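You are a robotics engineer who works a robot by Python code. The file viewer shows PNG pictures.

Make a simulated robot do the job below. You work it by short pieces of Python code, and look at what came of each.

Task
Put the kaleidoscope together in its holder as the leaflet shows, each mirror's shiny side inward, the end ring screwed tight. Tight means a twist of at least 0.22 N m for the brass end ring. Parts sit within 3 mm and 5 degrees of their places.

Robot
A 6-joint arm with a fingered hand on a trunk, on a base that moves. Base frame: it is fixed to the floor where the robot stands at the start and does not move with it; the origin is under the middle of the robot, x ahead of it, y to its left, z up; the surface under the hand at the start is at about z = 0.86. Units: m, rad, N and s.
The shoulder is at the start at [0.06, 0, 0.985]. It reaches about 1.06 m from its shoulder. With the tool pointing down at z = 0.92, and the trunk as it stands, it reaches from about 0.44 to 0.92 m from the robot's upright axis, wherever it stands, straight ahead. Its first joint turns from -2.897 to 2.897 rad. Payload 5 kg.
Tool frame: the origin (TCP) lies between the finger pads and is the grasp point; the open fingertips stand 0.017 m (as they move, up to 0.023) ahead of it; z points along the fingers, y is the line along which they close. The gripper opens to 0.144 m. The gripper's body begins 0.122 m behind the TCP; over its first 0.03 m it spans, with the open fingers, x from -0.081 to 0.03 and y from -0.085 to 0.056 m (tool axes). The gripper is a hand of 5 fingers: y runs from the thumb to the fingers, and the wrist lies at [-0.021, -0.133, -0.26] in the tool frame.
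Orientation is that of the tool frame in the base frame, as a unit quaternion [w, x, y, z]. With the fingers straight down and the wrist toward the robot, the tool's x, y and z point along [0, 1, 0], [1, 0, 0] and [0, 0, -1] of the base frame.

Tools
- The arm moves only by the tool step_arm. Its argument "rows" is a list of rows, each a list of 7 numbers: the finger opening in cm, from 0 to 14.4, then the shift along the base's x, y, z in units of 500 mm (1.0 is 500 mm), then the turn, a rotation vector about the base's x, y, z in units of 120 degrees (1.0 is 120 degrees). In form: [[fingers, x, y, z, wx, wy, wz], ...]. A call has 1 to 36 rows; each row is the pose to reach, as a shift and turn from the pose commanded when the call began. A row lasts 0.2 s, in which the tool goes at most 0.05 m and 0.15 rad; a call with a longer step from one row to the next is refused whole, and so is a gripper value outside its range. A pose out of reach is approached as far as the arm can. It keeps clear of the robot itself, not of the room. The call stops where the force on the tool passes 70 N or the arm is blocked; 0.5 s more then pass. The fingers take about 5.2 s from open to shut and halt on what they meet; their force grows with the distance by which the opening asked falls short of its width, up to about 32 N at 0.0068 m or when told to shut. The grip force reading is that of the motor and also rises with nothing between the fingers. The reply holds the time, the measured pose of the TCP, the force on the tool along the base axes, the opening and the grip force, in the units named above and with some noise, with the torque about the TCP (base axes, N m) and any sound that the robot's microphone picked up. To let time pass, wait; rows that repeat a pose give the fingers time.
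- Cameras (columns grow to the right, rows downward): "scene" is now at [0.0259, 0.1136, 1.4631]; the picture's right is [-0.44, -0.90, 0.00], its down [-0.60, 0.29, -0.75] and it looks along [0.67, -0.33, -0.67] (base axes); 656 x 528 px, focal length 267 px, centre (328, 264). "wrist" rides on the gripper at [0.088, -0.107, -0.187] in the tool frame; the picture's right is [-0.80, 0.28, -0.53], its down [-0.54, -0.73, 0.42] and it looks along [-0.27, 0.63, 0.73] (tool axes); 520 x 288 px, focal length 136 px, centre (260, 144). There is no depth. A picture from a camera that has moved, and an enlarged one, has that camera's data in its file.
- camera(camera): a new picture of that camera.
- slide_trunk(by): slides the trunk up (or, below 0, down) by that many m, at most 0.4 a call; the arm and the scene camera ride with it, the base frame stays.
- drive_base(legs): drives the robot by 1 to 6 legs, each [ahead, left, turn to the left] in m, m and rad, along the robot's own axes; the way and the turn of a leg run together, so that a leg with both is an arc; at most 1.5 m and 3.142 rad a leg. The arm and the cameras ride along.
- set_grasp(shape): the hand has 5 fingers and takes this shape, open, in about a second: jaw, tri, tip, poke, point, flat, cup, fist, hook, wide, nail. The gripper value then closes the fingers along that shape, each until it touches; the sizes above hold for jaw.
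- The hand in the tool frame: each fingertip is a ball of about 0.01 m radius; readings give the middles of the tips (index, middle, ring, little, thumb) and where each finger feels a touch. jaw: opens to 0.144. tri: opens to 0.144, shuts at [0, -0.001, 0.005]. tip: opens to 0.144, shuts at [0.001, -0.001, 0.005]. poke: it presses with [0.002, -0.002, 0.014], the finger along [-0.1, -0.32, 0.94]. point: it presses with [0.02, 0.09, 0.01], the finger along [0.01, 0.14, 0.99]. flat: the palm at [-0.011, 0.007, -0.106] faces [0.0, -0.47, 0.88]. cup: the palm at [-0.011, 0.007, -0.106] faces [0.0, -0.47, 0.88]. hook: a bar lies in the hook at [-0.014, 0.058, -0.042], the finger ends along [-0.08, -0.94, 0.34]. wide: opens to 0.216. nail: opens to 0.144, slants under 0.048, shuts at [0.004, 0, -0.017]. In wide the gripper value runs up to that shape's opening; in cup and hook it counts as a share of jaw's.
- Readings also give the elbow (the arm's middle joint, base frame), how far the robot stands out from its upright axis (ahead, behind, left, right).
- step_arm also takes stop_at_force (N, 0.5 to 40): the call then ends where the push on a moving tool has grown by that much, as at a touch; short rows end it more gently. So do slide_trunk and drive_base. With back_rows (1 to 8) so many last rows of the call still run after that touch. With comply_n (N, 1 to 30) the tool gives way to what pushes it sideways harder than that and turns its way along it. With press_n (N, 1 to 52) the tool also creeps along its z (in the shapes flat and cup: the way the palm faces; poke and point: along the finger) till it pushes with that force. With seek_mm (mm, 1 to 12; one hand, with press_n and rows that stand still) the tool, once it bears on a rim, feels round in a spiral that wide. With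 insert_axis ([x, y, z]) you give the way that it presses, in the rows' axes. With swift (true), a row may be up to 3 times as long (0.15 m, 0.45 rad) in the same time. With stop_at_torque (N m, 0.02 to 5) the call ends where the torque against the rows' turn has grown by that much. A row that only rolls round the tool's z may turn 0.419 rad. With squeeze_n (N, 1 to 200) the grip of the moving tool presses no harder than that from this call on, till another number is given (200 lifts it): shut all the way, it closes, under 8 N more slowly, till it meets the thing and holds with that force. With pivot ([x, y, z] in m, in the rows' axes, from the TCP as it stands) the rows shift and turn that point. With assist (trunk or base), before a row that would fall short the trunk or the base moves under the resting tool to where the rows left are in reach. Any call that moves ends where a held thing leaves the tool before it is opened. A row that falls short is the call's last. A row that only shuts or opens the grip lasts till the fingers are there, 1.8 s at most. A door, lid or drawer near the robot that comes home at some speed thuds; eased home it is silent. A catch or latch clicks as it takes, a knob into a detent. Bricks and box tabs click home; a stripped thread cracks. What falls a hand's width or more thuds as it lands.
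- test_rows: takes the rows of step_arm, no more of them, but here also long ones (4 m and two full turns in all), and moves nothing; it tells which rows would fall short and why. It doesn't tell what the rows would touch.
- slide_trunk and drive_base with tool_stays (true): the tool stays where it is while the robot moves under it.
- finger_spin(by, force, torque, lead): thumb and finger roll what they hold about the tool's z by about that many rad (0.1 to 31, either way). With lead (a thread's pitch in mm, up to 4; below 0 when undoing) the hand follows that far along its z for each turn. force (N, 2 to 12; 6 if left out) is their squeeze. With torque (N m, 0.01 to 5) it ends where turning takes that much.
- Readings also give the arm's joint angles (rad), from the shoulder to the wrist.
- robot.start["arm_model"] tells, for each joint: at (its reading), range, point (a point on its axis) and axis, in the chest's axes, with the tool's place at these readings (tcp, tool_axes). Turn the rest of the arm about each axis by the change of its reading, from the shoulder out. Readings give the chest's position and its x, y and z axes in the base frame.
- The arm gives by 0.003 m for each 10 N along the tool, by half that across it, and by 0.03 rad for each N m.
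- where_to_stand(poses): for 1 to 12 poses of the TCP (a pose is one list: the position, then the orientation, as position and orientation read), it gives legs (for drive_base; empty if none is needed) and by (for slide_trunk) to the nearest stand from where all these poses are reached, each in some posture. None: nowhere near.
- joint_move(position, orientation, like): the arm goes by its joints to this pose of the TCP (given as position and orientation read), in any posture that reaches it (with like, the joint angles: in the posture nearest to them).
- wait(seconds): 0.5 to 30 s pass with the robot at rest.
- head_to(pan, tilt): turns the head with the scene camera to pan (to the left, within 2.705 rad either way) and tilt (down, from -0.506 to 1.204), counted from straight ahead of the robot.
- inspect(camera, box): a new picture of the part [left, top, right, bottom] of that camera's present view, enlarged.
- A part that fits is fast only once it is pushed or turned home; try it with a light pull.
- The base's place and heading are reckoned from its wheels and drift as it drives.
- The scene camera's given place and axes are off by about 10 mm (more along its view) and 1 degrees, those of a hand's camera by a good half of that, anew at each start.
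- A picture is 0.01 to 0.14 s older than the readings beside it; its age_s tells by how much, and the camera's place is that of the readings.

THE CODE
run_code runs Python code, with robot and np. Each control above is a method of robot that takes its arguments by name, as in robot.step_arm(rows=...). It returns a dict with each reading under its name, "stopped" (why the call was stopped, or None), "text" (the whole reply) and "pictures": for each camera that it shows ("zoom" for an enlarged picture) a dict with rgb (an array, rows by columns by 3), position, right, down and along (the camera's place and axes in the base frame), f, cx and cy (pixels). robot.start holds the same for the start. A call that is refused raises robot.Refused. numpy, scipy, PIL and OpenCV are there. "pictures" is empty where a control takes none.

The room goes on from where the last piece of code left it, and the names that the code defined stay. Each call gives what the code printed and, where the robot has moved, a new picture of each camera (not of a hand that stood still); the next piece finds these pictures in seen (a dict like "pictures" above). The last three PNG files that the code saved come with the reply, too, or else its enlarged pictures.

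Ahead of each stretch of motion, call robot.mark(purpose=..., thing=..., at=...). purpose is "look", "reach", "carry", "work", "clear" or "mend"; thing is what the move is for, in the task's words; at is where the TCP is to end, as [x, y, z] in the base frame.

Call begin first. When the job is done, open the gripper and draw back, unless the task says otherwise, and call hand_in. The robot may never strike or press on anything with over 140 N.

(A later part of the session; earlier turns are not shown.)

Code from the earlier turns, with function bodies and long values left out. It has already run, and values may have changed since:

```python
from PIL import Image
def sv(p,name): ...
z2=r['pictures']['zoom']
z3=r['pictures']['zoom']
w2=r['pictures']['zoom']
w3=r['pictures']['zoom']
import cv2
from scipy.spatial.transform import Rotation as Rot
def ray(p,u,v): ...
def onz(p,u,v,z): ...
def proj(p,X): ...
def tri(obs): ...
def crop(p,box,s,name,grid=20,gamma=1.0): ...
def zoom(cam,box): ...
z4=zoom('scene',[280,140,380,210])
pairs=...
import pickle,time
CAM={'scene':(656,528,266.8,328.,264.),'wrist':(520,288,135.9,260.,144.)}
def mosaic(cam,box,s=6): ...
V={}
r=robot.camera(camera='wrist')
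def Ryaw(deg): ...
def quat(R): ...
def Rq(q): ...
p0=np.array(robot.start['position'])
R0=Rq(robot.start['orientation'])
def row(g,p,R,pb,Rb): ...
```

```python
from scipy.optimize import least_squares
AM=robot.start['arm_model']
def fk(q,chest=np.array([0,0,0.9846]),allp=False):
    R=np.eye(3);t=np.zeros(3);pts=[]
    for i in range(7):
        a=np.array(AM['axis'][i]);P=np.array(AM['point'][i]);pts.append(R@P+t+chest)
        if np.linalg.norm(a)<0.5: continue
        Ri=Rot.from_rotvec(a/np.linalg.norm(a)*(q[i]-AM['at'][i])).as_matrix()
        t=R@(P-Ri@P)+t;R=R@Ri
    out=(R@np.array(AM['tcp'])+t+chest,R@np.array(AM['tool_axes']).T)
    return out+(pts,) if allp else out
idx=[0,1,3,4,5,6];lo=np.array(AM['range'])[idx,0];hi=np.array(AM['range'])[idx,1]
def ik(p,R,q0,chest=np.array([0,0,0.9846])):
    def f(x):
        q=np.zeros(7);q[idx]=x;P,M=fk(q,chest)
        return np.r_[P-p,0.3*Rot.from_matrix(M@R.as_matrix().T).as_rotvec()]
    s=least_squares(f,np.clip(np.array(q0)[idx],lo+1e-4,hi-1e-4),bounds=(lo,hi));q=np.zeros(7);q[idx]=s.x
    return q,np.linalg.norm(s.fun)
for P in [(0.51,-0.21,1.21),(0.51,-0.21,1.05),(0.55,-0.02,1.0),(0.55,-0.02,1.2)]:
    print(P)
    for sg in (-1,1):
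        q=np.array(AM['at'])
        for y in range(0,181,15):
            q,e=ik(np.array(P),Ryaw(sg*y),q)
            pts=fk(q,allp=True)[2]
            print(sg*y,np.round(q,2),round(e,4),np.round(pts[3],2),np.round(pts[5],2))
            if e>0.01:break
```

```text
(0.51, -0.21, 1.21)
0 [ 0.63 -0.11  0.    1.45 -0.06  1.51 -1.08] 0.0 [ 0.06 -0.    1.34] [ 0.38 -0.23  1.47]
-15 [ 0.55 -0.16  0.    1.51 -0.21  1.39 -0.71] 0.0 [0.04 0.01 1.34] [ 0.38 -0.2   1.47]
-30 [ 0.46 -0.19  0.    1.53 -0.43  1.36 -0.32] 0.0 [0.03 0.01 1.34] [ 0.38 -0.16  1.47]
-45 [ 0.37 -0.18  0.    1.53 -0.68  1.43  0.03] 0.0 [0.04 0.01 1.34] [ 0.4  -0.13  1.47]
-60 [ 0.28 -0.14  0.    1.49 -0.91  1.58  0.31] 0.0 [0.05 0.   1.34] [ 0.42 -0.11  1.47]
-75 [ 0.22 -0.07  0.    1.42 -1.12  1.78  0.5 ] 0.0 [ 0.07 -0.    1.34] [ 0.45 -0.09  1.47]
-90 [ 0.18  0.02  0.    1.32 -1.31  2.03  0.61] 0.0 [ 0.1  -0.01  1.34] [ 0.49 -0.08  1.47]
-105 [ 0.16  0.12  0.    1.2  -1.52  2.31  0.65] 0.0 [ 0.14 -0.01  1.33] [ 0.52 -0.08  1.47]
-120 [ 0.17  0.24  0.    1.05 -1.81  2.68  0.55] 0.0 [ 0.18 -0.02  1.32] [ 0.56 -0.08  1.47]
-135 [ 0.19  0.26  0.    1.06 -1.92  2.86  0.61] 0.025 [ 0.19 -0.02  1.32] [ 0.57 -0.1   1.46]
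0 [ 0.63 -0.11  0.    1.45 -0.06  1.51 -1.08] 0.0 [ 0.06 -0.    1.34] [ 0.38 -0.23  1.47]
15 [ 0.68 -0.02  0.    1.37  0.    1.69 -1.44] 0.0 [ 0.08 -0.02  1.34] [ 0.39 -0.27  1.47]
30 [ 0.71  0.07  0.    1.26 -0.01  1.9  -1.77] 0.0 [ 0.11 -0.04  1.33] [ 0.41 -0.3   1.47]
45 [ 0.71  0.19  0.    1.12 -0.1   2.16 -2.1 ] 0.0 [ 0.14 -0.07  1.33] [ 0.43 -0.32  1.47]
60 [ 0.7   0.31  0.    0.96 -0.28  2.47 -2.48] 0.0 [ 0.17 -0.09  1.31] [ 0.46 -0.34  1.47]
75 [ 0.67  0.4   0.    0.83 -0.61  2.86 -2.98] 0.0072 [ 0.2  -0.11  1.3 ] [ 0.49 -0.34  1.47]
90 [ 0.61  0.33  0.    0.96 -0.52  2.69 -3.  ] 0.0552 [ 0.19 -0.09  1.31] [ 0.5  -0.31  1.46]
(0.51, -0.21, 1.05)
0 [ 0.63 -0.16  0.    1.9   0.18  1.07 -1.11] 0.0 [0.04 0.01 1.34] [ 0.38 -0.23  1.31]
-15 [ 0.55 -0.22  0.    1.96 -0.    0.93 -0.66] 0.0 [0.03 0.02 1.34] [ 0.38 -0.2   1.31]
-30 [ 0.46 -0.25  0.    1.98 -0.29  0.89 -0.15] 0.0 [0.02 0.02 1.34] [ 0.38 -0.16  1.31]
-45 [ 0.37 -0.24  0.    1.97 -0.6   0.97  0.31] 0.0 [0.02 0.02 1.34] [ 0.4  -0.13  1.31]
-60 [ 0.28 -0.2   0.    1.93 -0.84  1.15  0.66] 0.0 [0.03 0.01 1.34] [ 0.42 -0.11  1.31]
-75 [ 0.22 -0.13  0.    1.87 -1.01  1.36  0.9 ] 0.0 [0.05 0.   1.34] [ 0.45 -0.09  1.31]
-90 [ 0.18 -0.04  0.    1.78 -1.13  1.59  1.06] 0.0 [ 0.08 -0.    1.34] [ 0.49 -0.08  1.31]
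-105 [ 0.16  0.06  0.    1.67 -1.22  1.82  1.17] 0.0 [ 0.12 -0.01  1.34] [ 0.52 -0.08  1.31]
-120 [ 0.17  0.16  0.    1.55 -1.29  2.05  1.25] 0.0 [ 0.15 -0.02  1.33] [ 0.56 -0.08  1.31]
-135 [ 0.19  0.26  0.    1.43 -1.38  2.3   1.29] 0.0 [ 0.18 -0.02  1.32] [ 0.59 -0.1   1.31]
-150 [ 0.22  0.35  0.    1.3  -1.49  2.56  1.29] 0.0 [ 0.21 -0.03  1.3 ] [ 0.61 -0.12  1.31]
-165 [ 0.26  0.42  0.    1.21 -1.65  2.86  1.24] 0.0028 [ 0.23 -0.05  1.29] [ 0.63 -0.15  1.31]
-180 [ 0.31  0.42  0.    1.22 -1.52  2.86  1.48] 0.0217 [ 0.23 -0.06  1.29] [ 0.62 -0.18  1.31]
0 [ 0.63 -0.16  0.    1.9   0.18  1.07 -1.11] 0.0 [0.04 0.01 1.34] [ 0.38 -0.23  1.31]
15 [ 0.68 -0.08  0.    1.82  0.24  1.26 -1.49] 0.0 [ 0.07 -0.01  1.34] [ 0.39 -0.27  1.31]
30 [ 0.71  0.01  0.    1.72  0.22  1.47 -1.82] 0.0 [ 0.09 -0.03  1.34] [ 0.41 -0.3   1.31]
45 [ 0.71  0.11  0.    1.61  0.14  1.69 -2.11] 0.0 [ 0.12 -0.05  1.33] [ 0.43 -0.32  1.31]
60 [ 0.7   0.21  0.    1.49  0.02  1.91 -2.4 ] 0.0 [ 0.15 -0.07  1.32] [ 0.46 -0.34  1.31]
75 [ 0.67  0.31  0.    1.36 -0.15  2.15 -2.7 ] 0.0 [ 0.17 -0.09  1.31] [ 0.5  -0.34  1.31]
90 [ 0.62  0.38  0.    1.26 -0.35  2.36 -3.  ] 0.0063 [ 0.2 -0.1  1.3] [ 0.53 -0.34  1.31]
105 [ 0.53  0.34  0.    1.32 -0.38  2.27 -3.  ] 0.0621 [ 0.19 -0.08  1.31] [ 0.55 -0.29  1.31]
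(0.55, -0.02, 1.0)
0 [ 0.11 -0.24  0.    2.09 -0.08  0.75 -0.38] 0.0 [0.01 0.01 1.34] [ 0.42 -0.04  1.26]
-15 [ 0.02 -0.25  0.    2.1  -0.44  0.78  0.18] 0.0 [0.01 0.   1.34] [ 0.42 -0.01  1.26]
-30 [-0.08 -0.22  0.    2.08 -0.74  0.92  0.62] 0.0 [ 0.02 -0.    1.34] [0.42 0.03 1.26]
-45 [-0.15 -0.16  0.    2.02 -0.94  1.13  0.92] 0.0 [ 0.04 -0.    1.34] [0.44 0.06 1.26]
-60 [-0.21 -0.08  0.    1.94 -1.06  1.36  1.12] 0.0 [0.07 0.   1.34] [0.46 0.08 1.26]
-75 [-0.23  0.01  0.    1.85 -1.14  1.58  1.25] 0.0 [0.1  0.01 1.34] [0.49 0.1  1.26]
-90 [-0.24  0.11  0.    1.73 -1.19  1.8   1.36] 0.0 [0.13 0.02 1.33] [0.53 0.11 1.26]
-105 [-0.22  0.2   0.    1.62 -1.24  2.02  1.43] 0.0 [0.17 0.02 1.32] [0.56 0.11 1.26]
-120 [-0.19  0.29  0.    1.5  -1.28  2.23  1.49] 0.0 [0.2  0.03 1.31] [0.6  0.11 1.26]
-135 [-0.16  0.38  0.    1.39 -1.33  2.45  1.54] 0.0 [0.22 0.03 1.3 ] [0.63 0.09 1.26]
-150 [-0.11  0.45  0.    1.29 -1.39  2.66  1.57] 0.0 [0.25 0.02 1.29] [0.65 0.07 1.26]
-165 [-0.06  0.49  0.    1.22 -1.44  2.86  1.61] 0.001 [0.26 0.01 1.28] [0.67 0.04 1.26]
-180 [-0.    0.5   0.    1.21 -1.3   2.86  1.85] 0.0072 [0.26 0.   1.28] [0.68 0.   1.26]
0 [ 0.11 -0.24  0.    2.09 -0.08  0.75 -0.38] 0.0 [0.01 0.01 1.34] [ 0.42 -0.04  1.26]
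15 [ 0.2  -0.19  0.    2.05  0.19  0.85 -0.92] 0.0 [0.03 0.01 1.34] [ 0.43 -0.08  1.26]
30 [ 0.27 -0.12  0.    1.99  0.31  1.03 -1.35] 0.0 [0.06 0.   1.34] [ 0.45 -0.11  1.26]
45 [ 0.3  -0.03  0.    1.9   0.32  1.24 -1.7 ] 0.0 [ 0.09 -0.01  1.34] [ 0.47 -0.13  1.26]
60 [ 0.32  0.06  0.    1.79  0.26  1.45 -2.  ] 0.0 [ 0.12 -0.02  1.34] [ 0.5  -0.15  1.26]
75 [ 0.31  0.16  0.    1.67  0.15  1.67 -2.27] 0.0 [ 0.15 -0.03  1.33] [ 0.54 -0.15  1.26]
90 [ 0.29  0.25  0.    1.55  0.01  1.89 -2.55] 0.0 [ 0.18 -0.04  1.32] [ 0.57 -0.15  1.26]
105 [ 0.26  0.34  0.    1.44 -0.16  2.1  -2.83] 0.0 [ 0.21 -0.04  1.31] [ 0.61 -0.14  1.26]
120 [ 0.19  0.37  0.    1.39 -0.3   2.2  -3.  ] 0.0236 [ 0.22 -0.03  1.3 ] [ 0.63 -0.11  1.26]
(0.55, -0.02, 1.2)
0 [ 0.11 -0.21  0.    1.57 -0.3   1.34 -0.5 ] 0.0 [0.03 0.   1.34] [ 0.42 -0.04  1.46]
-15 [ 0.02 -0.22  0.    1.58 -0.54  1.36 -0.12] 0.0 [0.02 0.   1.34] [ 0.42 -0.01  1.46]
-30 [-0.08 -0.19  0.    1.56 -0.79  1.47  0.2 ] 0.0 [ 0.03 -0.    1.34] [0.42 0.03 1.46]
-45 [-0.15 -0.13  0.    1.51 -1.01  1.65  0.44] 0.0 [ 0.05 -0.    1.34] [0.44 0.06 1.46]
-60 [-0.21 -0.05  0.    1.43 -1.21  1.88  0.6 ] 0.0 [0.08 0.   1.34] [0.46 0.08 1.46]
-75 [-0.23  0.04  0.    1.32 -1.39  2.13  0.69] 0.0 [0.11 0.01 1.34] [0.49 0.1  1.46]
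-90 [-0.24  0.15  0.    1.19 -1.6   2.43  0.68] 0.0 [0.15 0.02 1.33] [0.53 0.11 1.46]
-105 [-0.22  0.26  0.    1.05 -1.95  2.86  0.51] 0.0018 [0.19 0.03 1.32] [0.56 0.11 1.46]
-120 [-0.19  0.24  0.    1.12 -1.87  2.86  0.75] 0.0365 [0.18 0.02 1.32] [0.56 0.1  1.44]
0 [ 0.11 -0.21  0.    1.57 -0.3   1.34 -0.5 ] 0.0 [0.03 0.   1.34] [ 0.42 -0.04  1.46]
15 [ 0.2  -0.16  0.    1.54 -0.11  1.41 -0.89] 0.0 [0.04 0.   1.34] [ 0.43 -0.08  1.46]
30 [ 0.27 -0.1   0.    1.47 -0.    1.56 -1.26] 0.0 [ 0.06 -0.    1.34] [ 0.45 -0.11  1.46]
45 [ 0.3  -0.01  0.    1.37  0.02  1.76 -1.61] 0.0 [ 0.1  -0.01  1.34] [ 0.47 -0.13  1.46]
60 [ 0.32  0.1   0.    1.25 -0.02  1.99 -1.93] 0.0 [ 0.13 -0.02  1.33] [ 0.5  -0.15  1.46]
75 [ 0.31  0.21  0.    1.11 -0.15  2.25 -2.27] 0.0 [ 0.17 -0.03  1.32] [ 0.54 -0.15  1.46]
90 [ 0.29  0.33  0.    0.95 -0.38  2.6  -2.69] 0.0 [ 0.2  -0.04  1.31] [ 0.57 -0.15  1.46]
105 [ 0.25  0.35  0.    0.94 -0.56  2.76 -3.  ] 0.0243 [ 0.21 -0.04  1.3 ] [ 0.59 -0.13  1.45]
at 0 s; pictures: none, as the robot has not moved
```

```python
src=r'''
from scipy.ndimage import map_coordinates, gaussian_filter
def Rz(a): c,s=np.cos(a),np.sin(a); return np.array([[c,-s,0],[s,c,0],[0,0,1.]])
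def corr(v,P,name=None):
    c=v['cam'][0]
    M=np.array([v['right'],v['down'],v['along']]).T
    U,_,Vt=np.linalg.svd(M);M=U@Vt
    pos=v['position']+M@np.array([P[c+'tx'],P[c+'ty'],P[c+'tz']])
    M=M@Rot.from_rotvec([P[c+'rx'],P[c+'ry'],P[c+'rz']]).as_matrix()
    if name and name+'_tx' in P:
        pos=pos+np.array([P[name+'_t'+a] for a in 'xyz']);M=Rot.from_rotvec([P[name+'_r'+a] for a in 'xyz']).as_matrix()@M
    o=dict(v);o.update(position=pos,right=M[:,0],down=M[:,1],along=M[:,2],f=v['f']*(1+P[c+'f']));return o
def rack(P,a,b,z): return np.array([P['rx'],P['ry'],0])+Rz(P['ra'])@np.array([a,b,z])
def hold(P,a,b,z): return np.array([P['hx'],P['hy'],0])+Rz(P['ha'])@np.array([a,b,z])
def tube(P,a,b,z,k=0): return np.array([P['tx'],P['ty'],0])+Rz(P['ta']+k*2*np.pi/3)@np.array([a,b,z])
def mirR(P,i): return Rz(P['ra']+P[f'm{i}a'])@Rot.from_rotvec([P[f'm{i}u'],P[f'm{i}v'],0]).as_matrix()
def mirtop(P,i): return rack(P,P[f'm{i}n'],(2-i)*P['pitch']+P[f'm{i}s'],P['mz'])
def mir(P,i,a,b,dz): return mirtop(P,i)+mirR(P,i)@np.array([a*P['mt']/2,b*P['mw']/2,-dz])
def seg(A,B,n,m=0.12):
    t=np.linspace(m,1-m,n)[:,None];d=(B-A)/np.linalg.norm(B-A);return A+(B-A)*t,np.tile(d,(n,1))
def circ(c,r,n,a0=0,a1=2*np.pi,R=np.eye(3)):
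    a=np.linspace(a0,a1,n,endpoint=False);return c+r*np.c_[np.cos(a),np.sin(a),0*a]@R.T,np.c_[-np.sin(a),np.cos(a),0*a]@R.T
def edges(P):
    E={}
    def rect(nm,F,a,b0,b1,z,n,sides='fnlr'):
        c={'f':(F(P,a,b0,z),F(P,a,b1,z)),'n':(F(P,-a,b0,z),F(P,-a,b1,z)),'l':(F(P,-a,b1,z),F(P,a,b1,z)),'r':(F(P,-a,b0,z),F(P,a,b0,z))}
        for s in sides: E[nm+s]=seg(*c[s],n)
    rect('rack',rack,P['rw'],-P['rl'],P['rl'],P['rz'],12)
    rect('hold',hold,P['hw'],-P['hl'],P['hl'],P['hz'],12)
    rect('tab1',rack,P['bw'],P['rl'],P['rl']+P['bl'],P['bz'],4,'fnl');rect('tab2',rack,P['bw'],-P['rl']-P['bl'],-P['rl'],P['bz'],4,'fnr')
    rect('tab3',hold,P['bw'],P['hl'],P['hl']+P['bl'],P['bz'],4,'fnl');rect('tab4',hold,P['bw'],-P['hl']-P['bl'],-P['hl'],P['bz'],4,'fnr')
    c=tube(P,0,0,P['tz']);E['rimo']=circ(c,P['Ro'],48);E['rimi']=circ(c,P['Ri'],48)
    zi=P['tz']-P['gz']
    for k in range(3):
        E[f'g{k}']=seg(tube(P,P['gd'],-P['gl'],zi,k),tube(P,P['gd'],P['gl'],zi,k),12)
        for s in(-1,1): E[f'g{k}e{s}']=seg(tube(P,P['gd'],s*P['gl'],zi,k),tube(P,P['gd']-0.004,s*P['gl'],zi,k),3,0.3)
    for i in (1,2,3):
        for a in(-1,1):
            E[f'm{i}t{a}']=seg(mir(P,i,a,-1,0),mir(P,i,a,1,0),8)
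            for b in(-1,1): E[f'm{i}v{a}{b}']=seg(mir(P,i,a,b,0),mir(P,i,a,b,0.1),12,0.05)
    return E
def hitbox(o,X,c,R,h):
    o=R.T@(o-c);d=(X-c)@R-o
    with np.errstate(divide='ignore',invalid='ignore'):
        t1=(-h-o)/d;t2=(h-o)/d
    tn=np.minimum(t1,t2).max(1);tf=np.maximum(t1,t2).min(1)
    return (tn<tf)&(tn<1-0.0008/np.linalg.norm(d,axis=1))&(tf>0)
def visible(P,cv,nm,X,mirs):
    o=cv['position'];vis=np.ones(len(X),bool)
    vis&=~hitbox(o,X,rack(P,0,0,P['rz']-0.05),Rz(P['ra']),np.array([P['rw'],P['rl'],0.05]))
    vis&=~hitbox(o,X,hold(P,0,0,P['hz']-0.05),Rz(P['ha']),np.array([P['hw'],P['hl'],0.05]))
    for i in mirs:
        if not nm.startswith(f'm{i}'): vis&=~hitbox(o,X,mir(P,i,0,0,0.06),mirR(P,i),np.array([P['mt']/2+.001,P['mw']/2+.002,0.062]))
    if nm[0]=='m':
        i=int(nm[1])
        if i not in mirs: return vis&False
        if nm[2]=='v':
            ol=mirR(P,i).T@(o-mirtop(P,i));xl=mirR(P,i).T@(X[0]-mirtop(P,i))
            fa=(ol[0]-xl[0])*xl[0]>0;fb=(ol[1]-xl[1])*xl[1]>0
            if fa==fb: return vis&False
    c=np.array([P['tx'],P['ty']])
    def rad(z): return np.linalg.norm((o+(X-o)*((z-o[2])/(X[:,2]-o[2]))[:,None])[:,:2]-c,axis=1)
    if nm[0]=='g': vis&=rad(P['tz'])<P['Ri']-0.0015
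    elif not nm.startswith('rim'):
        for z in np.linspace(P['hz'],P['tz'],14): vis&=~((rad(z)<0.031)&(z>X[:,2]))
    return vis
def findedge(v,cv,X,T,rng,minmag=5):
    if '_g' not in v: v['_g']=gaussian_filter(v['rgb'].astype(np.float32),(0.6,0.6,0))
    im=v['_g'];u=proj(cv,X);t=proj(cv,X+1e-4*T)-u;t/=np.linalg.norm(t,axis=1)[:,None];n=np.c_[-t[:,1],t[:,0]]
    s=np.arange(-rng-1,rng+1.01,0.25)
    pr=0
    for k in(-1.5,-.5,.5,1.5):
        q=u[:,None]+n[:,None]*s[None,:,None]+k*t[:,None]-0.5
        pr=pr+np.stack([map_coordinates(im[...,c],[q[...,1],q[...,0]],order=1,mode='nearest') for c in range(3)],-1)/4
    g=np.linalg.norm(pr[:,4:]-pr[:,:-4],axis=2);g=gaussian_filter(g,(0,1.5));ss=s[2:-2]
    pk=np.zeros_like(g,bool);pk[:,1:-1]=(g[:,1:-1]>=g[:,:-2])&(g[:,1:-1]>g[:,2:])
    sc=np.where(pk,g*np.exp(-0.5*(ss/(0.7*rng))**2),0);j=np.clip(sc.argmax(1),1,len(ss)-2);I=np.arange(len(X))
    a,b,c=g[I,j-1],g[I,j],g[I,j+1];off=ss[j]+0.25*np.clip(0.5*(a-c)/np.minimum(a-2*b+c,-1e-6),-1,1)
    ok=(sc.max(1)>0)&(b>minmag)&(u[:,0]>5)&(u[:,1]>5)&(u[:,0]<im.shape[1]-5)&(u[:,1]<im.shape[0]-5)
    for poly in v.get('mask',[]):
        ok&=np.array([cv2.pointPolygonTest(np.array(poly,np.float32),(float(x),float(y)),False)<0 for x,y in u])
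    return u+n*off[:,None],n,ok
def measure(P,names,rng):
    E=edges(P);M={}
    for vn in names:
        v=V[vn];cv=corr(v,P,vn);L=[]
        for nm,(X,T) in E.items():
            if any(nm.startswith(s) for s in v.get('skip',[])): continue
            if 'only' in v and not any(nm.startswith(s) for s in v['only']): continue
            vis=visible(P,cv,nm,X,v.get('mirs',(1,2,3)))
            if not vis.any(): continue
            q,n,ok=findedge(v,cv,X,T,rng);ok&=vis
            if ok.any(): L.append((nm,ok,q[ok],n[ok]))
        M[vn]=L
    return M
def solve(P,free,resf,prior,fs=0.6):
    x0=np.array([P[k] for k in free])
    def f(x):
        Q=dict(P);Q.update(zip(free,x));r=resf(Q)
        r=np.sign(r)*fs*np.sqrt(np.log1p((r/fs)**2)) if fs else r
        return np.r_[r,[(Q[k]-m)/s for k,(m,s) in prior.items() if k in free]]
    s=least_squares(f,x0,x_scale=1e-3,diff_step=None,max_nfev=25);Q=dict(P);Q.update(zip(free,map(float,s.x)))
    sd=np.sqrt(np.diag(np.linalg.pinv(s.jac.T@s.jac)))
    return Q,dict(zip(free,sd)),resf(Q)
def edgeres(M):
    def f(Q):
        E=edges(Q);out=[]
        for vn,L in M.items():
            if not L: continue
            cv=corr(V[vn],Q,vn)
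            X=np.vstack([E[nm][0][ok] for nm,ok,q,n in L]);q=np.vstack([l[2] for l in L]);n=np.vstack([l[3] for l in L])
            out.append(((proj(cv,X)-q)*n).sum(1))
        return np.concatenate(out)
    return f
def overlay(P,vn,name,box=None,s=1,M=None,extra=None,gamma=1):
    v=V[vn];cv=corr(v,P,vn);H,W=v['rgb'].shape[:2];l,t,r,b=[int(x) for x in (box or (0,0,W,H))];l=max(l,0);t=max(t,0)
    im=cv2.resize((255*(v['rgb'][t:b,l:r]/255.)**gamma).astype(np.uint8),None,fx=s,fy=s,interpolation=cv2.INTER_CUBIC).copy()
    def dots(U,col):
        for u in U: cv2.circle(im,(int((u[0]-l)*s),int((u[1]-t)*s)),1,col,-1)
    for nm,(X,T) in edges(P).items(): dots(proj(cv,X)[visible(P,cv,nm,X,v.get('mirs',(1,2,3)))],(255,0,0))
    if M:
        for nm,ok,q,n in M[vn]: dots(q,(0,0,255))
    if extra is not None: dots(proj(cv,np.array(extra)),(255,0,255))
    Image.fromarray(im).save(name)
'''
open('lib.py','w').write(src);exec(src)
P=dict(rx=.546,ry=-.016,ra=-.255,rw=.02,rl=.072,rz=.92,hx=.512,hy=-.21,ha=-.255,hw=.043,hl=.043,hz=.92,bw=.012,bl=.022,bz=.872,
 tx=.511,ty=-.209,ta=-.255,tz=1.045,Ro=.025,Ri=.021,gz=.012,gd=.014,gl=.0135,pitch=.045,mz=1.02,mt=.003,mw=.025,zt=.87)
for c in 'sw':
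    for k in ['tx','ty','tz','rx','ry','rz','f']: P[c+k]=0.
for i in(1,2,3):
    for k in 'ansuv': P[f'm{i}{k}']=0.
for p,c in((z2,'scene'),(z3,'scene'),(w2,'wrist'),(w3,'wrist')): p['cam']=c
s0,w0=V['s0'],V['w0']
obs=[]
for i in (1,2,3):
    for sd,b in(('L',1),('R',-1)):
        a,c=pairs[f'm{i}{sd}'];F=(lambda P,i=i,b=b:mir(P,i,0,b,0));obs+=[(z2,(a[0],a[1]+1),F),(w3,c,F)]
for k,F in {'s1':lambda P:rack(P,0,P['rl']+P['bl']/2,P['bz']+.003),'s2':lambda P:rack(P,0,-P['rl']-P['bl']/2,P['bz']+.003),'s3':lambda P:hold(P,0,P['hl']+P['bl']/2,P['bz']+.003)}.items():
    obs+=[(z2,pairs[k][0],F),(w3,pairs[k][1],F)]
F=lambda P:tube(P,0,0,P['tz']);obs+=[(z3,(261.5,101),F),(w2,(302,137.5),F)]
F=lambda P:tube(P,P['gd'],P['gl'],P['tz']-P['gz']);obs+=[(z3,(219.5,106.5),F),(w2,(288,94.5),F)]
F=lambda P:tube(P,P['gd'],-P['gl'],P['tz']-P['gz']);obs+=[(z3,(283.5,99.3),F),(w2,(330,133.5),F)]
F=lambda P:tube(P,P['gd'],P['gl'],P['tz']-P['gz'],-1);obs+=[(z3,(299.5,109.5),F),(w2,(328,155),F)]
rk=lambda a,b,z:(lambda P:rack(P,a*P['rw'],b*P['rl'],P[z]));hd=lambda a,b,z:(lambda P:hold(P,a*P['hw'],b*P['hl'],P[z]))
obs+=[(s0,(267,920),rk(1,1,'rz')),(s0,(567,882),rk(1,-1,'rz')),(s0,(280,1040),rk(-1,1,'zt')),(s0,(581,997),rk(-1,-1,'zt')),
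(w0,(105,372),rk(-1,1,'rz')),(w0,(388,502),rk(1,-1,'rz')),(w0,(314,576),rk(-1,-1,'zt')),
(s0,(714,788),hd(1,1,'hz')),(s0,(751,911),hd(-1,1,'hz')),(s0,(933,888),hd(-1,-1,'hz')),(s0,(751,976),hd(-1,1,'zt')),
(w0,(553,540),hd(1,1,'hz')),(w0,(426,680),hd(-1,1,'hz')),(w0,(568,785),hd(-1,-1,'hz'))]
PR={}
for a in 'xyz': PR['st'+a]=(0,.01);PR['sr'+a]=(0,.015);PR['wt'+a]=(0,.005);PR['wr'+a]=(0,.008)
PR['sf']=(0,.003);PR['wf']=(0,.003)
free=[k for k in P if not(k[0]=='m' and k[1] in '123') and k not in('mt','bw','Ro','Ri','sf','wf')]
P,sd,res=solve(P,free,lambda Q:np.concatenate([proj(corr(v,Q),F(Q))-np.array(u) for v,u,F in obs]),PR,fs=0)
print(np.round(res,1));print({k:round(P[k],4) for k in free})
overlay(P,'s0','a.png',box=(180,560,1000,1060));overlay(P,'w0','b.png',box=(60,180,760,820))
```

```text
[ 0.6  1.9  0.5 -1.  -0.7 -0.2  0.3  0.8  0.5  0.1 -2.4  0.  -0.9 -1.8 -0.2  1.7  0.4  0.1 -1.4  0.4 -0.2 -1.1 -0.3  0.5  0.6 -0.4  1.3 -0.5  0.2
 -1.1 -0.8  0.4  0.1  0.8 -2.6  0.6  0.2  0.7  0.8 -1.8  0.   0.2 -0.6  0.4 -0.2 -0.4 -0.4  0.4  0.4 -0.6 -0.2  0.7  0.4  1.6 -0.9 -0.7 -0.3 -1.2
  1.2 -2.   0.  -1.1  0.8 -0.7 -2.2  1.4 -2.8 -0.4  1.5  2.9  0.6 -0.6 -1.1  2.4 -2.  -1.7 11.  -3.2 -4.2  3.6]
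{'rx': 0.5576, 'ry': -0.0152, 'ra': -0.2632, 'rw': 0.0229, 'rl': 0.0733, 'rz': 0.8975, 'hx': 0.5237, 'hy': -0.2149, 'ha': -0.2554, 'hw': 0.0469, 'hl': 0.0452, 'hz': 0.9091, 'bl': 0.0244, 'bz': 0.8631, 'tx': 0.5227, 'ty': -0.2172, 'ta': -0.2533, 'tz': 1.0347, 'gz': 0.0101, 'gd': 0.0136, 'gl': 0.0139, 'pitch': 0.0456, 'mz': 1.0187, 'mw': 0.0257, 'zt': 0.8634, 'stx': 0.0093, 'sty': 0.0048, 'stz': 0.0034, 'srx': 0.0009, 'sry': -0.0082, 'srz': -0.0022, 'wtx': -0.0005, 'wty': -0.0026, 'wtz': -0.0009, 'wrx': 0.0116, 'wry': 0.0067, 'wrz': 0.0109}
at 0 s; pictures: a.png, b.png
```

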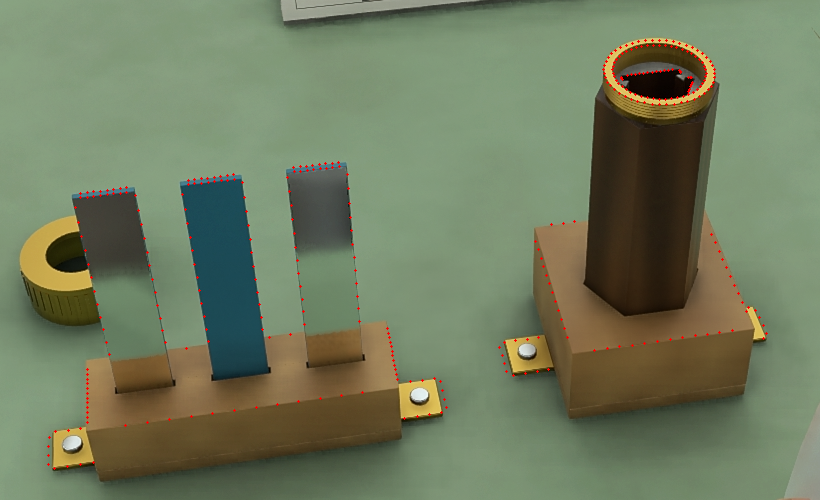

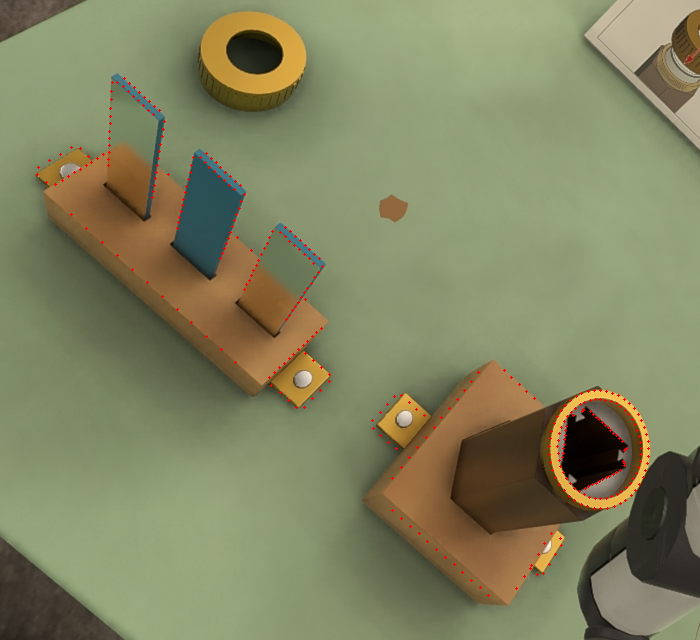

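```python
obs=obs[:-2]
P,sd,res=solve(P,free,lambda Q:np.concatenate([proj(corr(v,Q),F(Q))-np.array(u) for v,u,F in obs]),PR,fs=0)
for i in(1,2,3):
    PR[f'm{i}a']=(0,.01);PR[f'm{i}u']=(0,.003);PR[f'm{i}v']=(0,.003);PR[f'm{i}n']=(0,.0005);PR[f'm{i}s']=(0,.0005)
def fit(P,names,rngs=(4,2.5,2),fixed=('zt','sf','wf'),free=None):
    free=free or [k for k in P if k not in fixed]
    pr={k:(P[k],0.02) for k in free};pr.update(PR)
    for rng in rngs:
        M=measure(P,names,rng);P,sd,res=solve(P,free,edgeres(M),pr)
        print(len(res),'med',np.median(abs(res)).round(3),'out',(abs(res)>1).mean().round(3))
    return P,sd,M
def show(P,sd,keys=None): print(' '.join(f'{k}={P[k]*1000:.1f}({sd.get(k,0)*1000:.1f})' for k in (keys or P)))
t=time.time();P,sd,M=fit(P,['s0','w0']);print(time.time()-t);show(P,sd)
overlay(P,'s0','a.png',box=(180,560,1000,1060),s=1.5);overlay(P,'w0','b.png',box=(60,180,760,820),s=1.5)
```

```text
702 med 0.131 out 0.02
722 med 0.12 out 0.004
721 med 0.12 out 0.004
3.8814027309417725
rx=556.1(5.3) ry=-14.8(4.4) ra=-257.4(6.0) rw=23.4(0.4) rl=74.7(1.2) rz=887.2(7.7) hx=523.4(5.1) hy=-219.7(5.1) ha=-260.5(6.3) hw=46.6(0.7) hl=46.3(0.7) hz=897.4(7.6) bw=11.9(0.2) bl=22.2(0.4) bz=851.4(8.2) tx=520.8(5.0) ty=-218.3(5.0) ta=-259.3(9.1) tz=1030.2(5.9) Ro=25.2(0.4) Ri=21.5(0.3) gz=11.1(0.2) gd=13.8(0.2) gl=14.1(0.3) pitch=46.3(0.8) mz=1011.6(6.1) mt=2.8(0.1) mw=26.6(0.4) zt=850.5(0.0) stx=12.6(4.8) sty=-3.3(4.9) stz=-1.1(7.2) srx=-18.1(3.1) sry=-9.9(4.7) srz=-11.3(4.0) sf=0.0(0.0) wtx=-2.3(4.3) wty=-2.3(4.3) wtz=0.6(4.1) wrx=3.8(3.4) wry=4.6(2.9) wrz=8.8(4.4) wf=0.0(0.0) m1a=-4.4(6.7) m1n=0.2(0.3) m1s=-0.0(0.4) m1u=0.1(2.2) m1v=0.7(2.4) m2a=-3.7(7.2) m2n=0.3(0.3) m2s=0.0(0.2) m2u=0.1(2.1) m2v=0.0(2.5) m3a=0.1(8.1) m3n=0.2(0.3) m3s=-0.0(0.4) m3u=-0.5(2.2) m3v=-0.1(2.8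)
at 0 s; pictures: a.png, b.png
```

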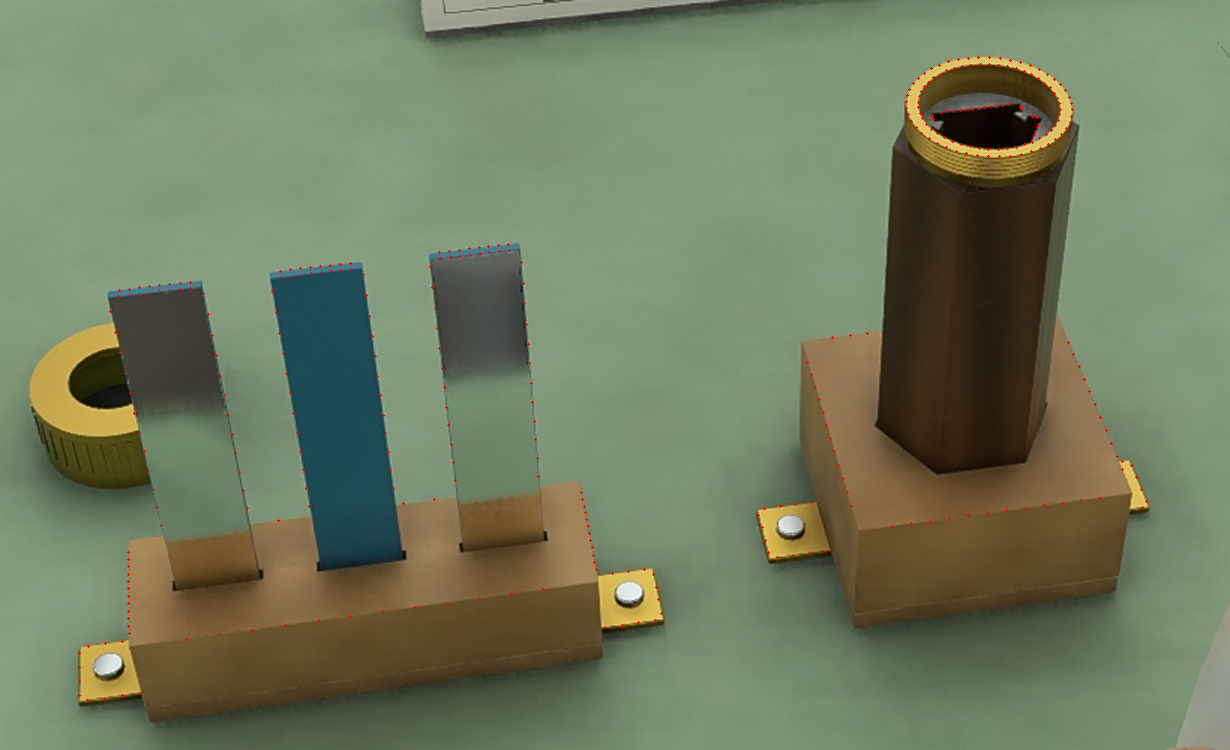

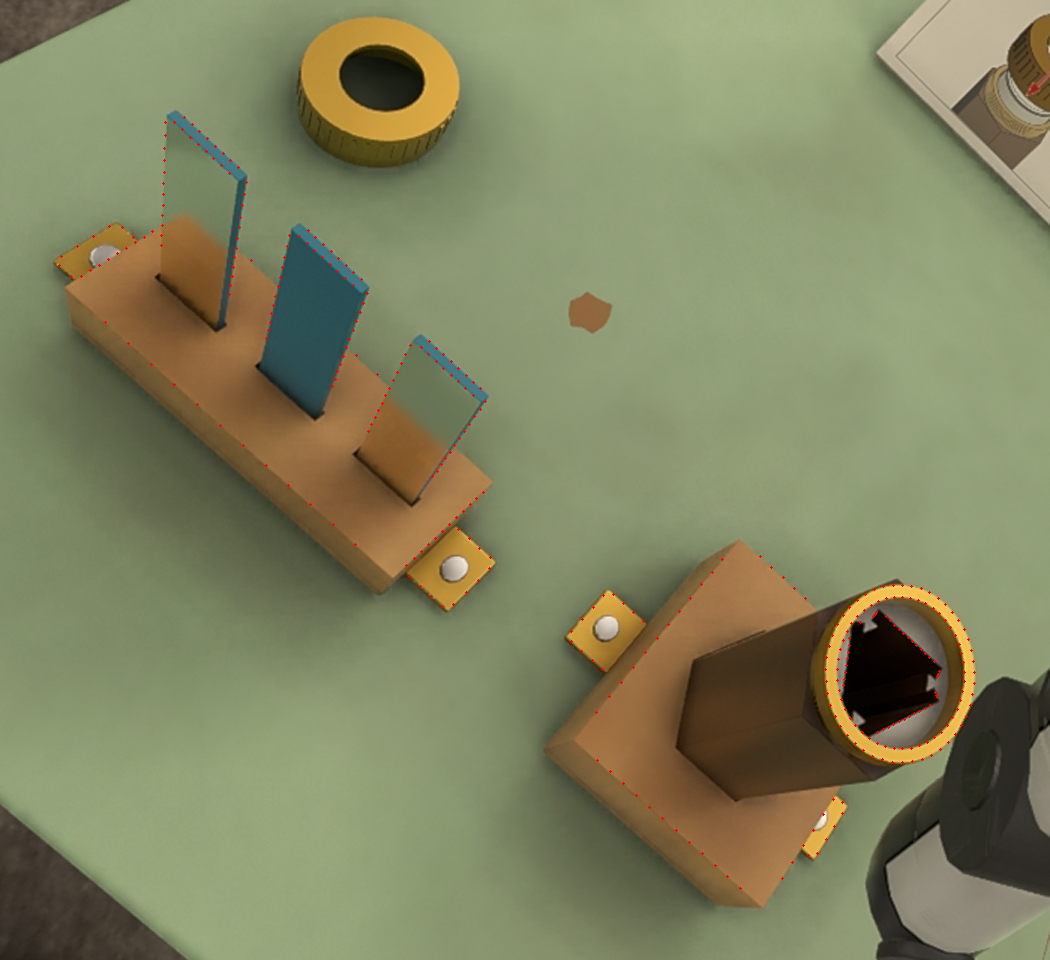

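```python
from scipy.spatial.transform import Slerp
from scipy.interpolate import BSpline
C=dict(p=np.array([0.513,-0.160,1.202]),R=Ryaw(0),g=14.4)
LOG=[]
def brief(r):
    print({k:r[k] for k in ['stopped','time_s','position','orientation','force','torque','finger_gap','grip_force'] if k in r})
def send(poses,**kw):
    rows=[row(g,p,R,C['p'],C['R']) for g,p,R in poses]
    r=robot.step_arm(rows=rows,**kw)
    C.update(g=poses[-1][0],p=np.array(poses[-1][1],float),R=poses[-1][2]);LOG.append((dict(C),r));return r
def path(pts,R=None,g=None,n=None,v=0.035,w=0.125,rwin=(0,1),gwin=(0,1)):
    # smooth B-spline from the commanded pose via control points
    R=C['R'] if R is None else R;g=C['g'] if g is None else g
    c=np.vstack([C['p'],pts]);k=min(2,len(c)-1)
    sp=BSpline(np.r_[[0]*k,np.linspace(0,1,len(c)-k+1),[1]*k],c,k);u=np.linspace(0,1,600);X=sp(u)
    d=np.r_[0,np.cumsum(np.linalg.norm(np.diff(X,axis=0),axis=1))];s=d/d[-1] if d[-1]>1e-6 else u
    rv=(R*C['R'].inv()).as_rotvec();fr=np.clip((s-rwin[0])/(rwin[1]-rwin[0]),0,1)
    cost=np.r_[0,np.cumsum(np.maximum(np.maximum(np.diff(d)/v,np.diff(fr)*np.linalg.norm(rv)/w),1e-9))]
    n=n or int(np.ceil(cost[-1]+2))
    sw=np.minimum(np.minimum(np.arange(1,n+1),np.arange(n,0,-1)),3.);tt=np.cumsum(sw)/sw.sum()
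    out=[]
    for j,t in enumerate(tt):
        uu=np.interp(t*cost[-1],cost,u);fg=np.clip(((j+1)/n-gwin[0])/(gwin[1]-gwin[0]),0,1)
        out.append((C['g']+(g-C['g'])*fg,sp(uu),Rot.from_rotvec(rv*np.interp(uu,u,fr))*C['R']))
    return out
T3=mirtop(P,3);tgt=T3+[0,0,0.085]
robot.mark(purpose='reach',thing='first mirror',at=[*map(float,T3+[0,0,-0.005])])
r=robot.set_grasp(shape='tip');print(r['text'])
r=send(path([tgt+[0,0,0.06],tgt],Ryaw(np.degrees(P['ra'])),g=4.0,n=16,gwin=(0,0.3)));print(r['text'])
```

```text
time_s: 0.9
position: [0.5137, -0.1579, 1.2023]
orientation: [0.002, 0.707, 0.707, 0.0]
force: [-0.1, 0.6, 0.7]
torque: [-0.01, -0.02, -0.03]
finger_gap: 0.1401
grip_force: 0.1
shape: tip
fingertips: [[0.0005, 0.0761, 0.006], [-0.0126, -0.0042, -0.0603], [-0.036, -0.0098, -0.0759], [-0.052, -0.0129, -0.0795], [0.0001, -0.0827, 0.0029]]
joint angles: [0.513, -0.182, 0.0, 1.545, -0.093, 1.438, -0.949]
elbow: [0.0385, 0.0124, 1.3426]
trunk travel left (down, up): [-0.394, 0.196]
robot x, y, heading: [-0.0022, -0.0007, 0.001]
stands out: [0.604, 0.319, 0.319, 0.319]
chest position: [-0.0008, 0.0001, 0.9846]
chest axes: [[1.0, 0.0, -0.0004], [0.0, 1.0, 0.0], [0.0004, 0.0, 1.0]]
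head pan, tilt: [-0.459, 0.728]
time_s: 5.1
position: [0.545, -0.0587, 1.0971]
orientation: [-0.001, 0.791, 0.611, 0.001]
force: [0.0, -0.2, 0.1]
torque: [-0.02, -0.02, 0.0]
finger_gap: 0.0376
grip_force: 0.0
shape: tip
fingertips: [[0.0, 0.0294, 0.0057], [-0.0119, -0.0049, -0.0671], [-0.035, -0.0092, -0.0796], [-0.0525, -0.0132, -0.0884], [0.0001, -0.0317, 0.0051]]
joint angles: [0.133, -0.274, 0.0, 1.888, -0.368, 1.038, -0.122]
elbow: [0.0031, 0.0089, 1.3337]
joints allow a turn about the tool's z of: [1.92, -1.92]
trunk travel left (down, up): [-0.394, 0.196]
robot x, y, heading: [-0.0022, -0.0007, 0.001]
stands out: [0.612, 0.319, 0.319, 0.319]
chest position: [-0.0008, 0.0004, 0.9846]
chest axes: [[1.0, 0.0, -0.0004], [0.0, 1.0, -0.0003], [0.0004, 0.0003, 1.0]]
head pan, tilt: [-0.459, 0.728]
at 5 s; pictures: scene, wrist
```

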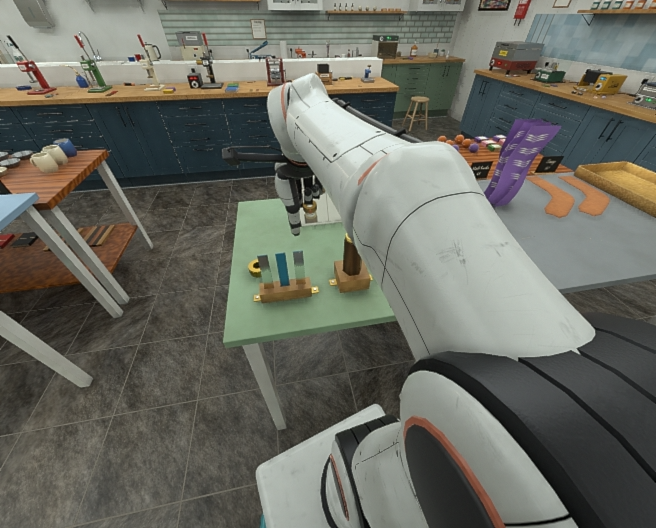

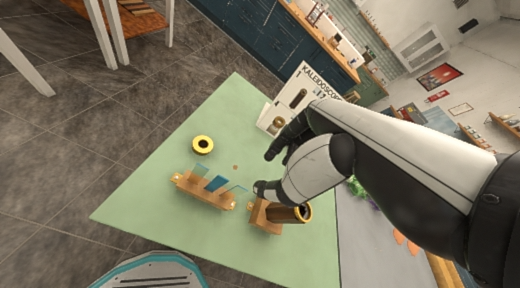

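```python
V['w1']=mosaic('wrist',[160,120,330,245]);V['s1']=mosaic('scene',[240,170,380,310]);V['w1']['r']=V['s1']['r']=r
lf=zoom('wrist',[275,62,361,110]);crop(lf,[0,0,520,288],2,'c.png',grid=0)
for k in ['w0','w1','s0','s1']: print(k,[V[k][a] for a in ['position','right','along','sd']])
overlay(P,'w1','a.png');overlay(P,'s1','b.png')
```

```text
w0 [array([ 0.4062, -0.0725,  1.3884]), array([ 0.2835, -0.7973,  0.5328]), array([ 0.6269, -0.2664, -0.7321]), array([0., 0., 0.])]
w1 [array([0.4618, 0.0526, 1.2828]), array([ 0.0744, -0.8448,  0.5299]), array([ 0.5385, -0.4131, -0.7344]), array([0., 0., 0.])]
s0 [array([0.0259, 0.1136, 1.4631]), array([-0.4434, -0.8963,  0.0002]), array([ 0.6692, -0.3312, -0.6652]), array([0., 0., 0.])]
s1 [array([0.0258, 0.114 , 1.4631]), array([-0.4434, -0.8963,  0.0004]), array([ 0.6692, -0.3314, -0.6651]), array([0., 0., 0.])]
at 5 s; pictures: c.png, a.png, b.png
```

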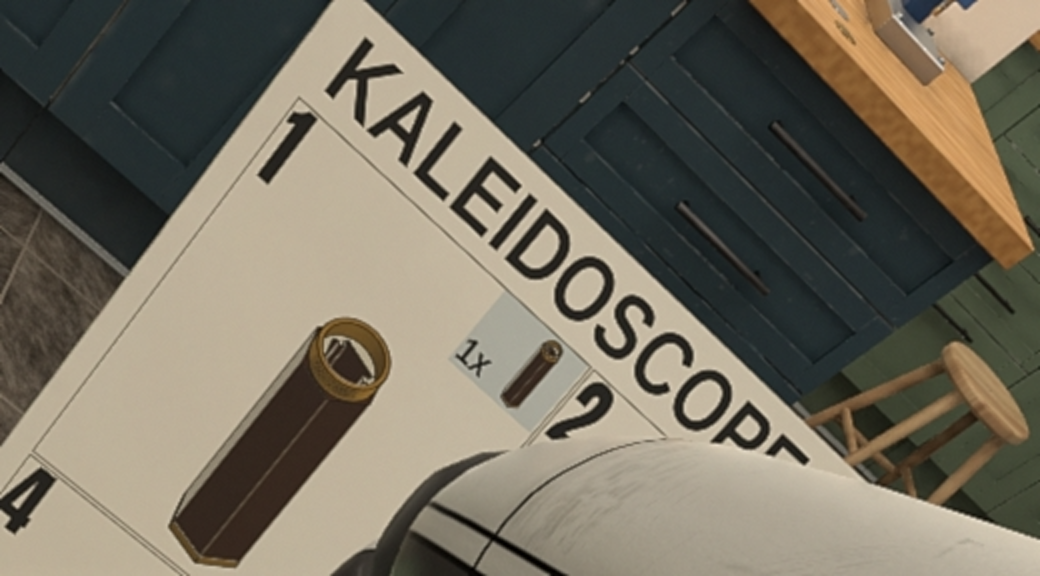

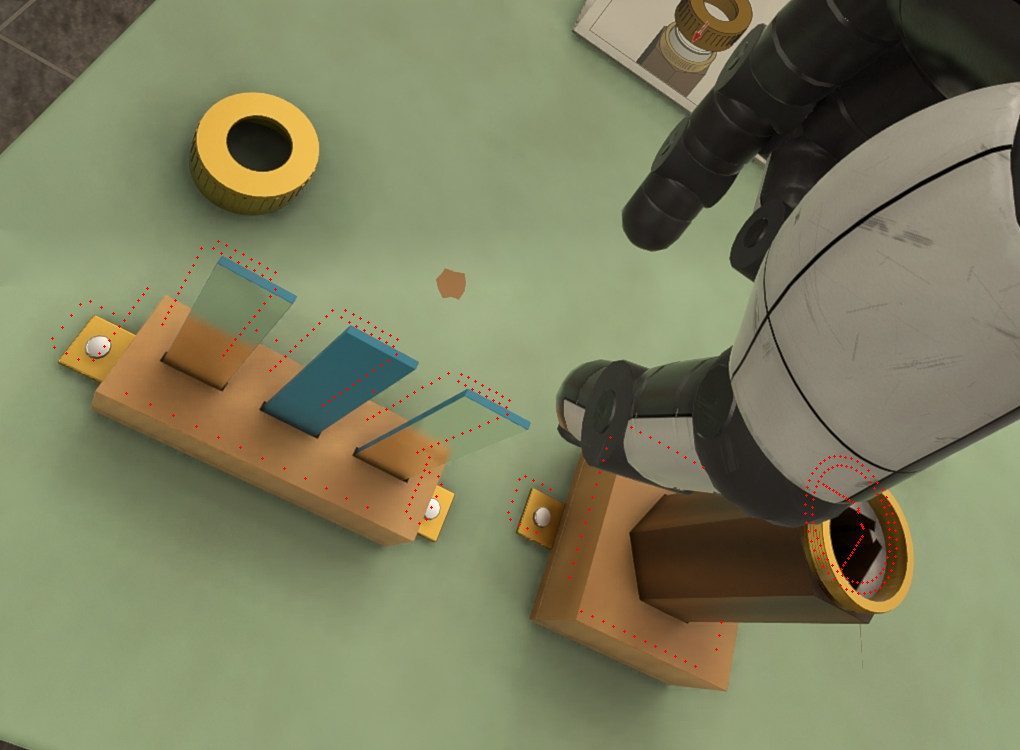

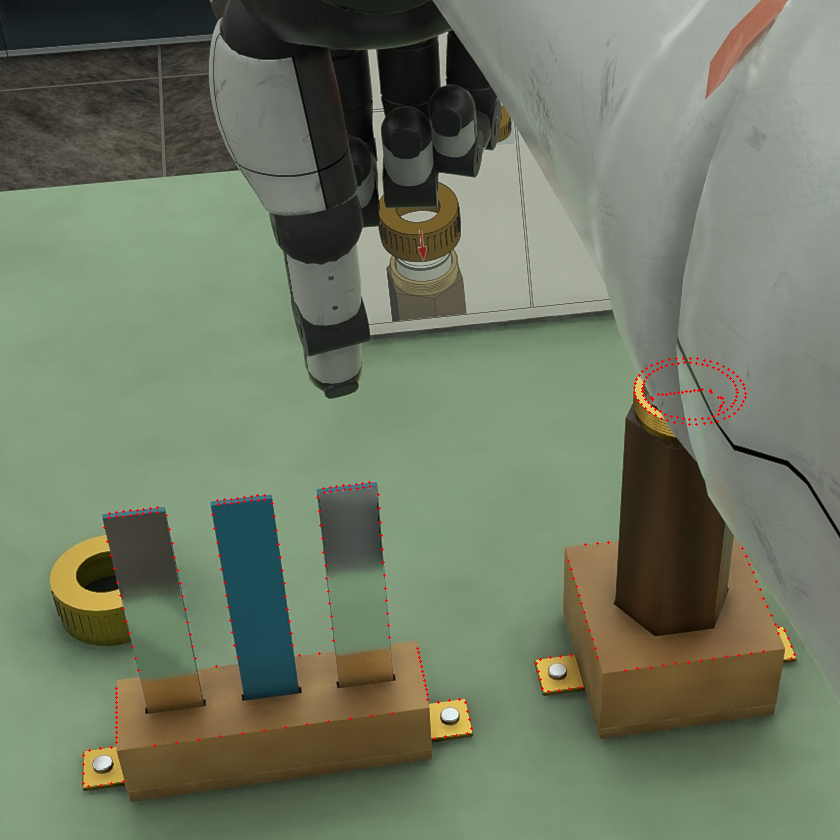

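```python
def camintool(v,r):
    R=Rq(r['orientation']).as_matrix();return R.T@(v['position']-np.array(r['position'])),R.T@v['right'],R.T@v['along']
V['w0']['r']=V['s0']['r']=robot.start
for k in['w0','w1']:print(camintool(V[k],V[k]['r']))
def addview(vn,st=0.0007,sr=0.002):
    for a in 'xyz':
        P.setdefault(vn+'_t'+a,0.);P.setdefault(vn+'_r'+a,0.);PR[vn+'_t'+a]=(0,st);PR[vn+'_r'+a]=(0,sr)
def vkeys(vn): return [vn+'_'+b+a for b in 'tr' for a in 'xyz']
addview('w0');addview('w1',0.02,0.03)
V['w1']['mask']=[[(550,400),(580,355),(725,340),(720,240),(610,240),(760,0),(1020,0),(1020,420),(880,500),(800,535),(700,500),(575,465)]]
o1=[((222,260),lambda P:mir(P,1,0,1,0)),((294.5,300),lambda P:mir(P,1,0,-1,0)),((467,393),lambda P:mir(P,3,0,1,0)),((528.5,426.5),lambda P:mir(P,3,0,-1,0)),
((94,316),lambda P:rack(P,P['bw'],P['rl']+P['bl'],P['bz'])),((58,361),lambda P:rack(P,-P['bw'],P['rl']+P['bl'],P['bz'])),((533,487),lambda P:hold(P,P['bw'],P['hl']+P['bl'],P['bz'])),((517,531),lambda P:hold(P,-P['bw'],P['hl']+P['bl'],P['bz'])),((876,522),lambda P:tube(P,P['gd'],-P['gl'],P['tz']-P['gz']))]
P,sd,res=solve(P,vkeys('w1'),lambda Q:np.concatenate([proj(corr(V['w1'],Q,'w1'),F(Q))-np.array(u) for u,F in o1]),PR,fs=0);print(res);show(P,sd,vkeys('w1'))
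P,sd,M=fit(P,['s0','w0','w1'],(4,2.5));show(P,sd)
addview('w1')
fr=[k for k in P if k not in('zt','sf','wf')]
P,sd,res=solve(P,fr,edgeres(M),PR,fs=3);P,sd,M=fit(P,['s0','w0','w1'],(3,2,));show(P,sd)
def tips(r): return np.array(r['position'])+Rq(r['orientation']).apply(np.array(r['fingertips']))
def ball(c,o,rad=0.01):
    d=(c-o)/np.linalg.norm(c-o);a=np.cross(d,[0,0,1.]);a/=np.linalg.norm(a);b=np.cross(d,a)
    return np.vstack([c,circ(c,rad,30,R=np.c_[a,b,d])[0]])
def tipov(vn,name,which=(0,4),**kw):
    T=tips(V[vn]['r']);overlay(P,vn,name,extra=np.vstack([ball(T[i],V[vn]['position']) for i in which]),**kw)
tipov('w1','a.png',gamma=.7,s=1.3);tipov('s1','b.png',gamma=.7);tipov('s0','c.png',which=range(5),box=(550,100,950,500),s=2,gamma=.7)
```

```text
(array([ 0.0852, -0.1073, -0.1866]), array([-0.7985,  0.2831, -0.5313]), array([-0.2662,  0.6255,  0.7334]))
(array([ 0.0872, -0.1087, -0.1854]), array([-0.7971,  0.2852, -0.5322]), array([-0.2657,  0.6257,  0.7334]))
[-1.9705 -0.1333  0.911   0.7252 -0.2205 -0.4793  1.6907  0.024   0.3641 -1.1373  0.2497  0.1962 -0.4501  0.4862  0.7054  0.7992 -1.0994 -0.3644]
w1_tx=5.1(0.7) w1_ty=4.4(0.5) w1_tz=-1.7(0.5) w1_rx=4.6(1.5) w1_ry=-2.9(1.8) w1_rz=-0.4(1.3)
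1018 med 0.149 out 0.01
1018 med 0.15 out 0.01
rx=555.5(5.2) ry=-15.2(4.4) ra=-258.1(6.0) rw=23.4(0.4) rl=74.6(1.1) rz=887.8(7.6) hx=522.7(5.1) hy=-219.8(5.1) ha=-260.6(6.3) hw=46.7(0.7) hl=46.3(0.7) hz=898.1(7.5) bw=11.9(0.2) bl=22.2(0.4) bz=852.2(8.1) tx=520.4(5.0) ty=-218.5(5.0) ta=-261.5(8.5) tz=1030.3(5.9) Ro=25.2(0.4) Ri=21.5(0.3) gz=11.1(0.2) gd=13.7(0.2) gl=14.1(0.2) pitch=46.2(0.8) mz=1011.9(6.1) mt=2.9(0.1) mw=26.6(0.4) zt=850.5(0.0) stx=12.1(4.8) sty=-2.1(4.8) stz=-0.7(7.1) srx=-16.6(2.8) sry=-8.7(4.7) srz=-10.6(4.1) sf=0.0(0.0) wtx=-2.3(4.3) wty=-2.2(4.2) wtz=0.5(4.1) wrx=2.8(3.8) wry=4.6(3.3) wrz=8.3(4.6) wf=0.0(0.0) m1a=-5.0(5.9) m1n=0.3(0.2) m1s=0.1(0.4) m1u=-0.2(2.0) m1v=1.4(2.2) m2a=-0.9(6.0) m2n=0.4(0.2) m2s=0.1(0.2) m2u=-0.6(1.8) m2v=0.6(2.1) m3a=2.5(6.0) m3n=0.3(0.2) m3s=0.1(0.4) m3u=-1.4(2.0) m3v=1.0(2.1) w0_tx=0.0(0.7) w0_rx=0.1(1.9) w0_ty=0.1(0.7) w0_ry=-0.4(1.9) w0_tz=-0.0(0.7) w0_rz=-0.4(2.0) w1_tx=4.6(1.9) w1_rx=6.3(2.3) w1_ty=3.4(2.6) w1_ry=-4.8(2.2) w1_tz=-1.8(1.8) w1_rz=0.6(2.1)
1015 med 0.137 out 0.009
1017 med 0.139 out 0.009
rx=547.0(3.2) ry=-10.0(3.1) ra=-253.2(5.2) rw=22.8(0.2) rl=72.7(0.5) rz=900.7(4.8) hx=516.1(3.3) hy=-209.5(3.2) ha=-255.1(5.5) hw=45.5(0.3) hl=45.1(0.3) hz=910.8(4.8) bw=11.6(0.1) bl=21.6(0.2) bz=866.0(5.0) tx=513.8(3.2) ty=-208.3(3.1) ta=-256.6(8.1) tz=1039.5(4.3) Ro=24.5(0.2) Ri=20.9(0.1) gz=10.8(0.1) gd=13.4(0.1) gl=13.7(0.1) pitch=45.1(0.5) mz=1021.5(4.4) mt=2.8(0.1) mw=25.9(0.2) zt=850.5(0.0) stx=10.5(4.6) sty=-3.3(4.3) stz=3.6(5.3) srx=-16.2(2.7) sry=-12.5(4.0) srz=-14.0(3.5) sf=0.0(0.0) wtx=-7.6(3.5) wty=-2.8(3.4) wtz=-3.7(3.8) wrx=7.1(3.2) wry=0.4(2.7) wrz=7.0(4.0) wf=0.0(0.0) m1a=-5.0(6.0) m1n=0.4(0.2) m1s=0.1(0.4) m1u=-0.3(1.9) m1v=1.9(2.2) m2a=-1.0(6.0) m2n=0.5(0.2) m2s=0.1(0.2) m2u=-0.7(1.8) m2v=0.9(2.1) m3a=2.1(6.1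) m3n=0.5(0.2) m3s=0.1(0.4) m3u=-1.6(1.9) m3v=1.3(2.1) w0_tx=-0.5(0.6) w0_rx=-2.6(1.5) w0_ty=-0.1(0.7) w0_ry=1.1(1.5) w0_tz=-0.3(0.6) w0_rz=-0.3(1.4) w1_tx=0.5(0.6) w1_rx=2.5(1.5) w1_ty=0.1(0.7) w1_ry=-2.3(1.5) w1_tz=0.3(0.6) w1_rz=0.2(1.4)
at 5 s; pictures: a.png, b.png, c.png
```

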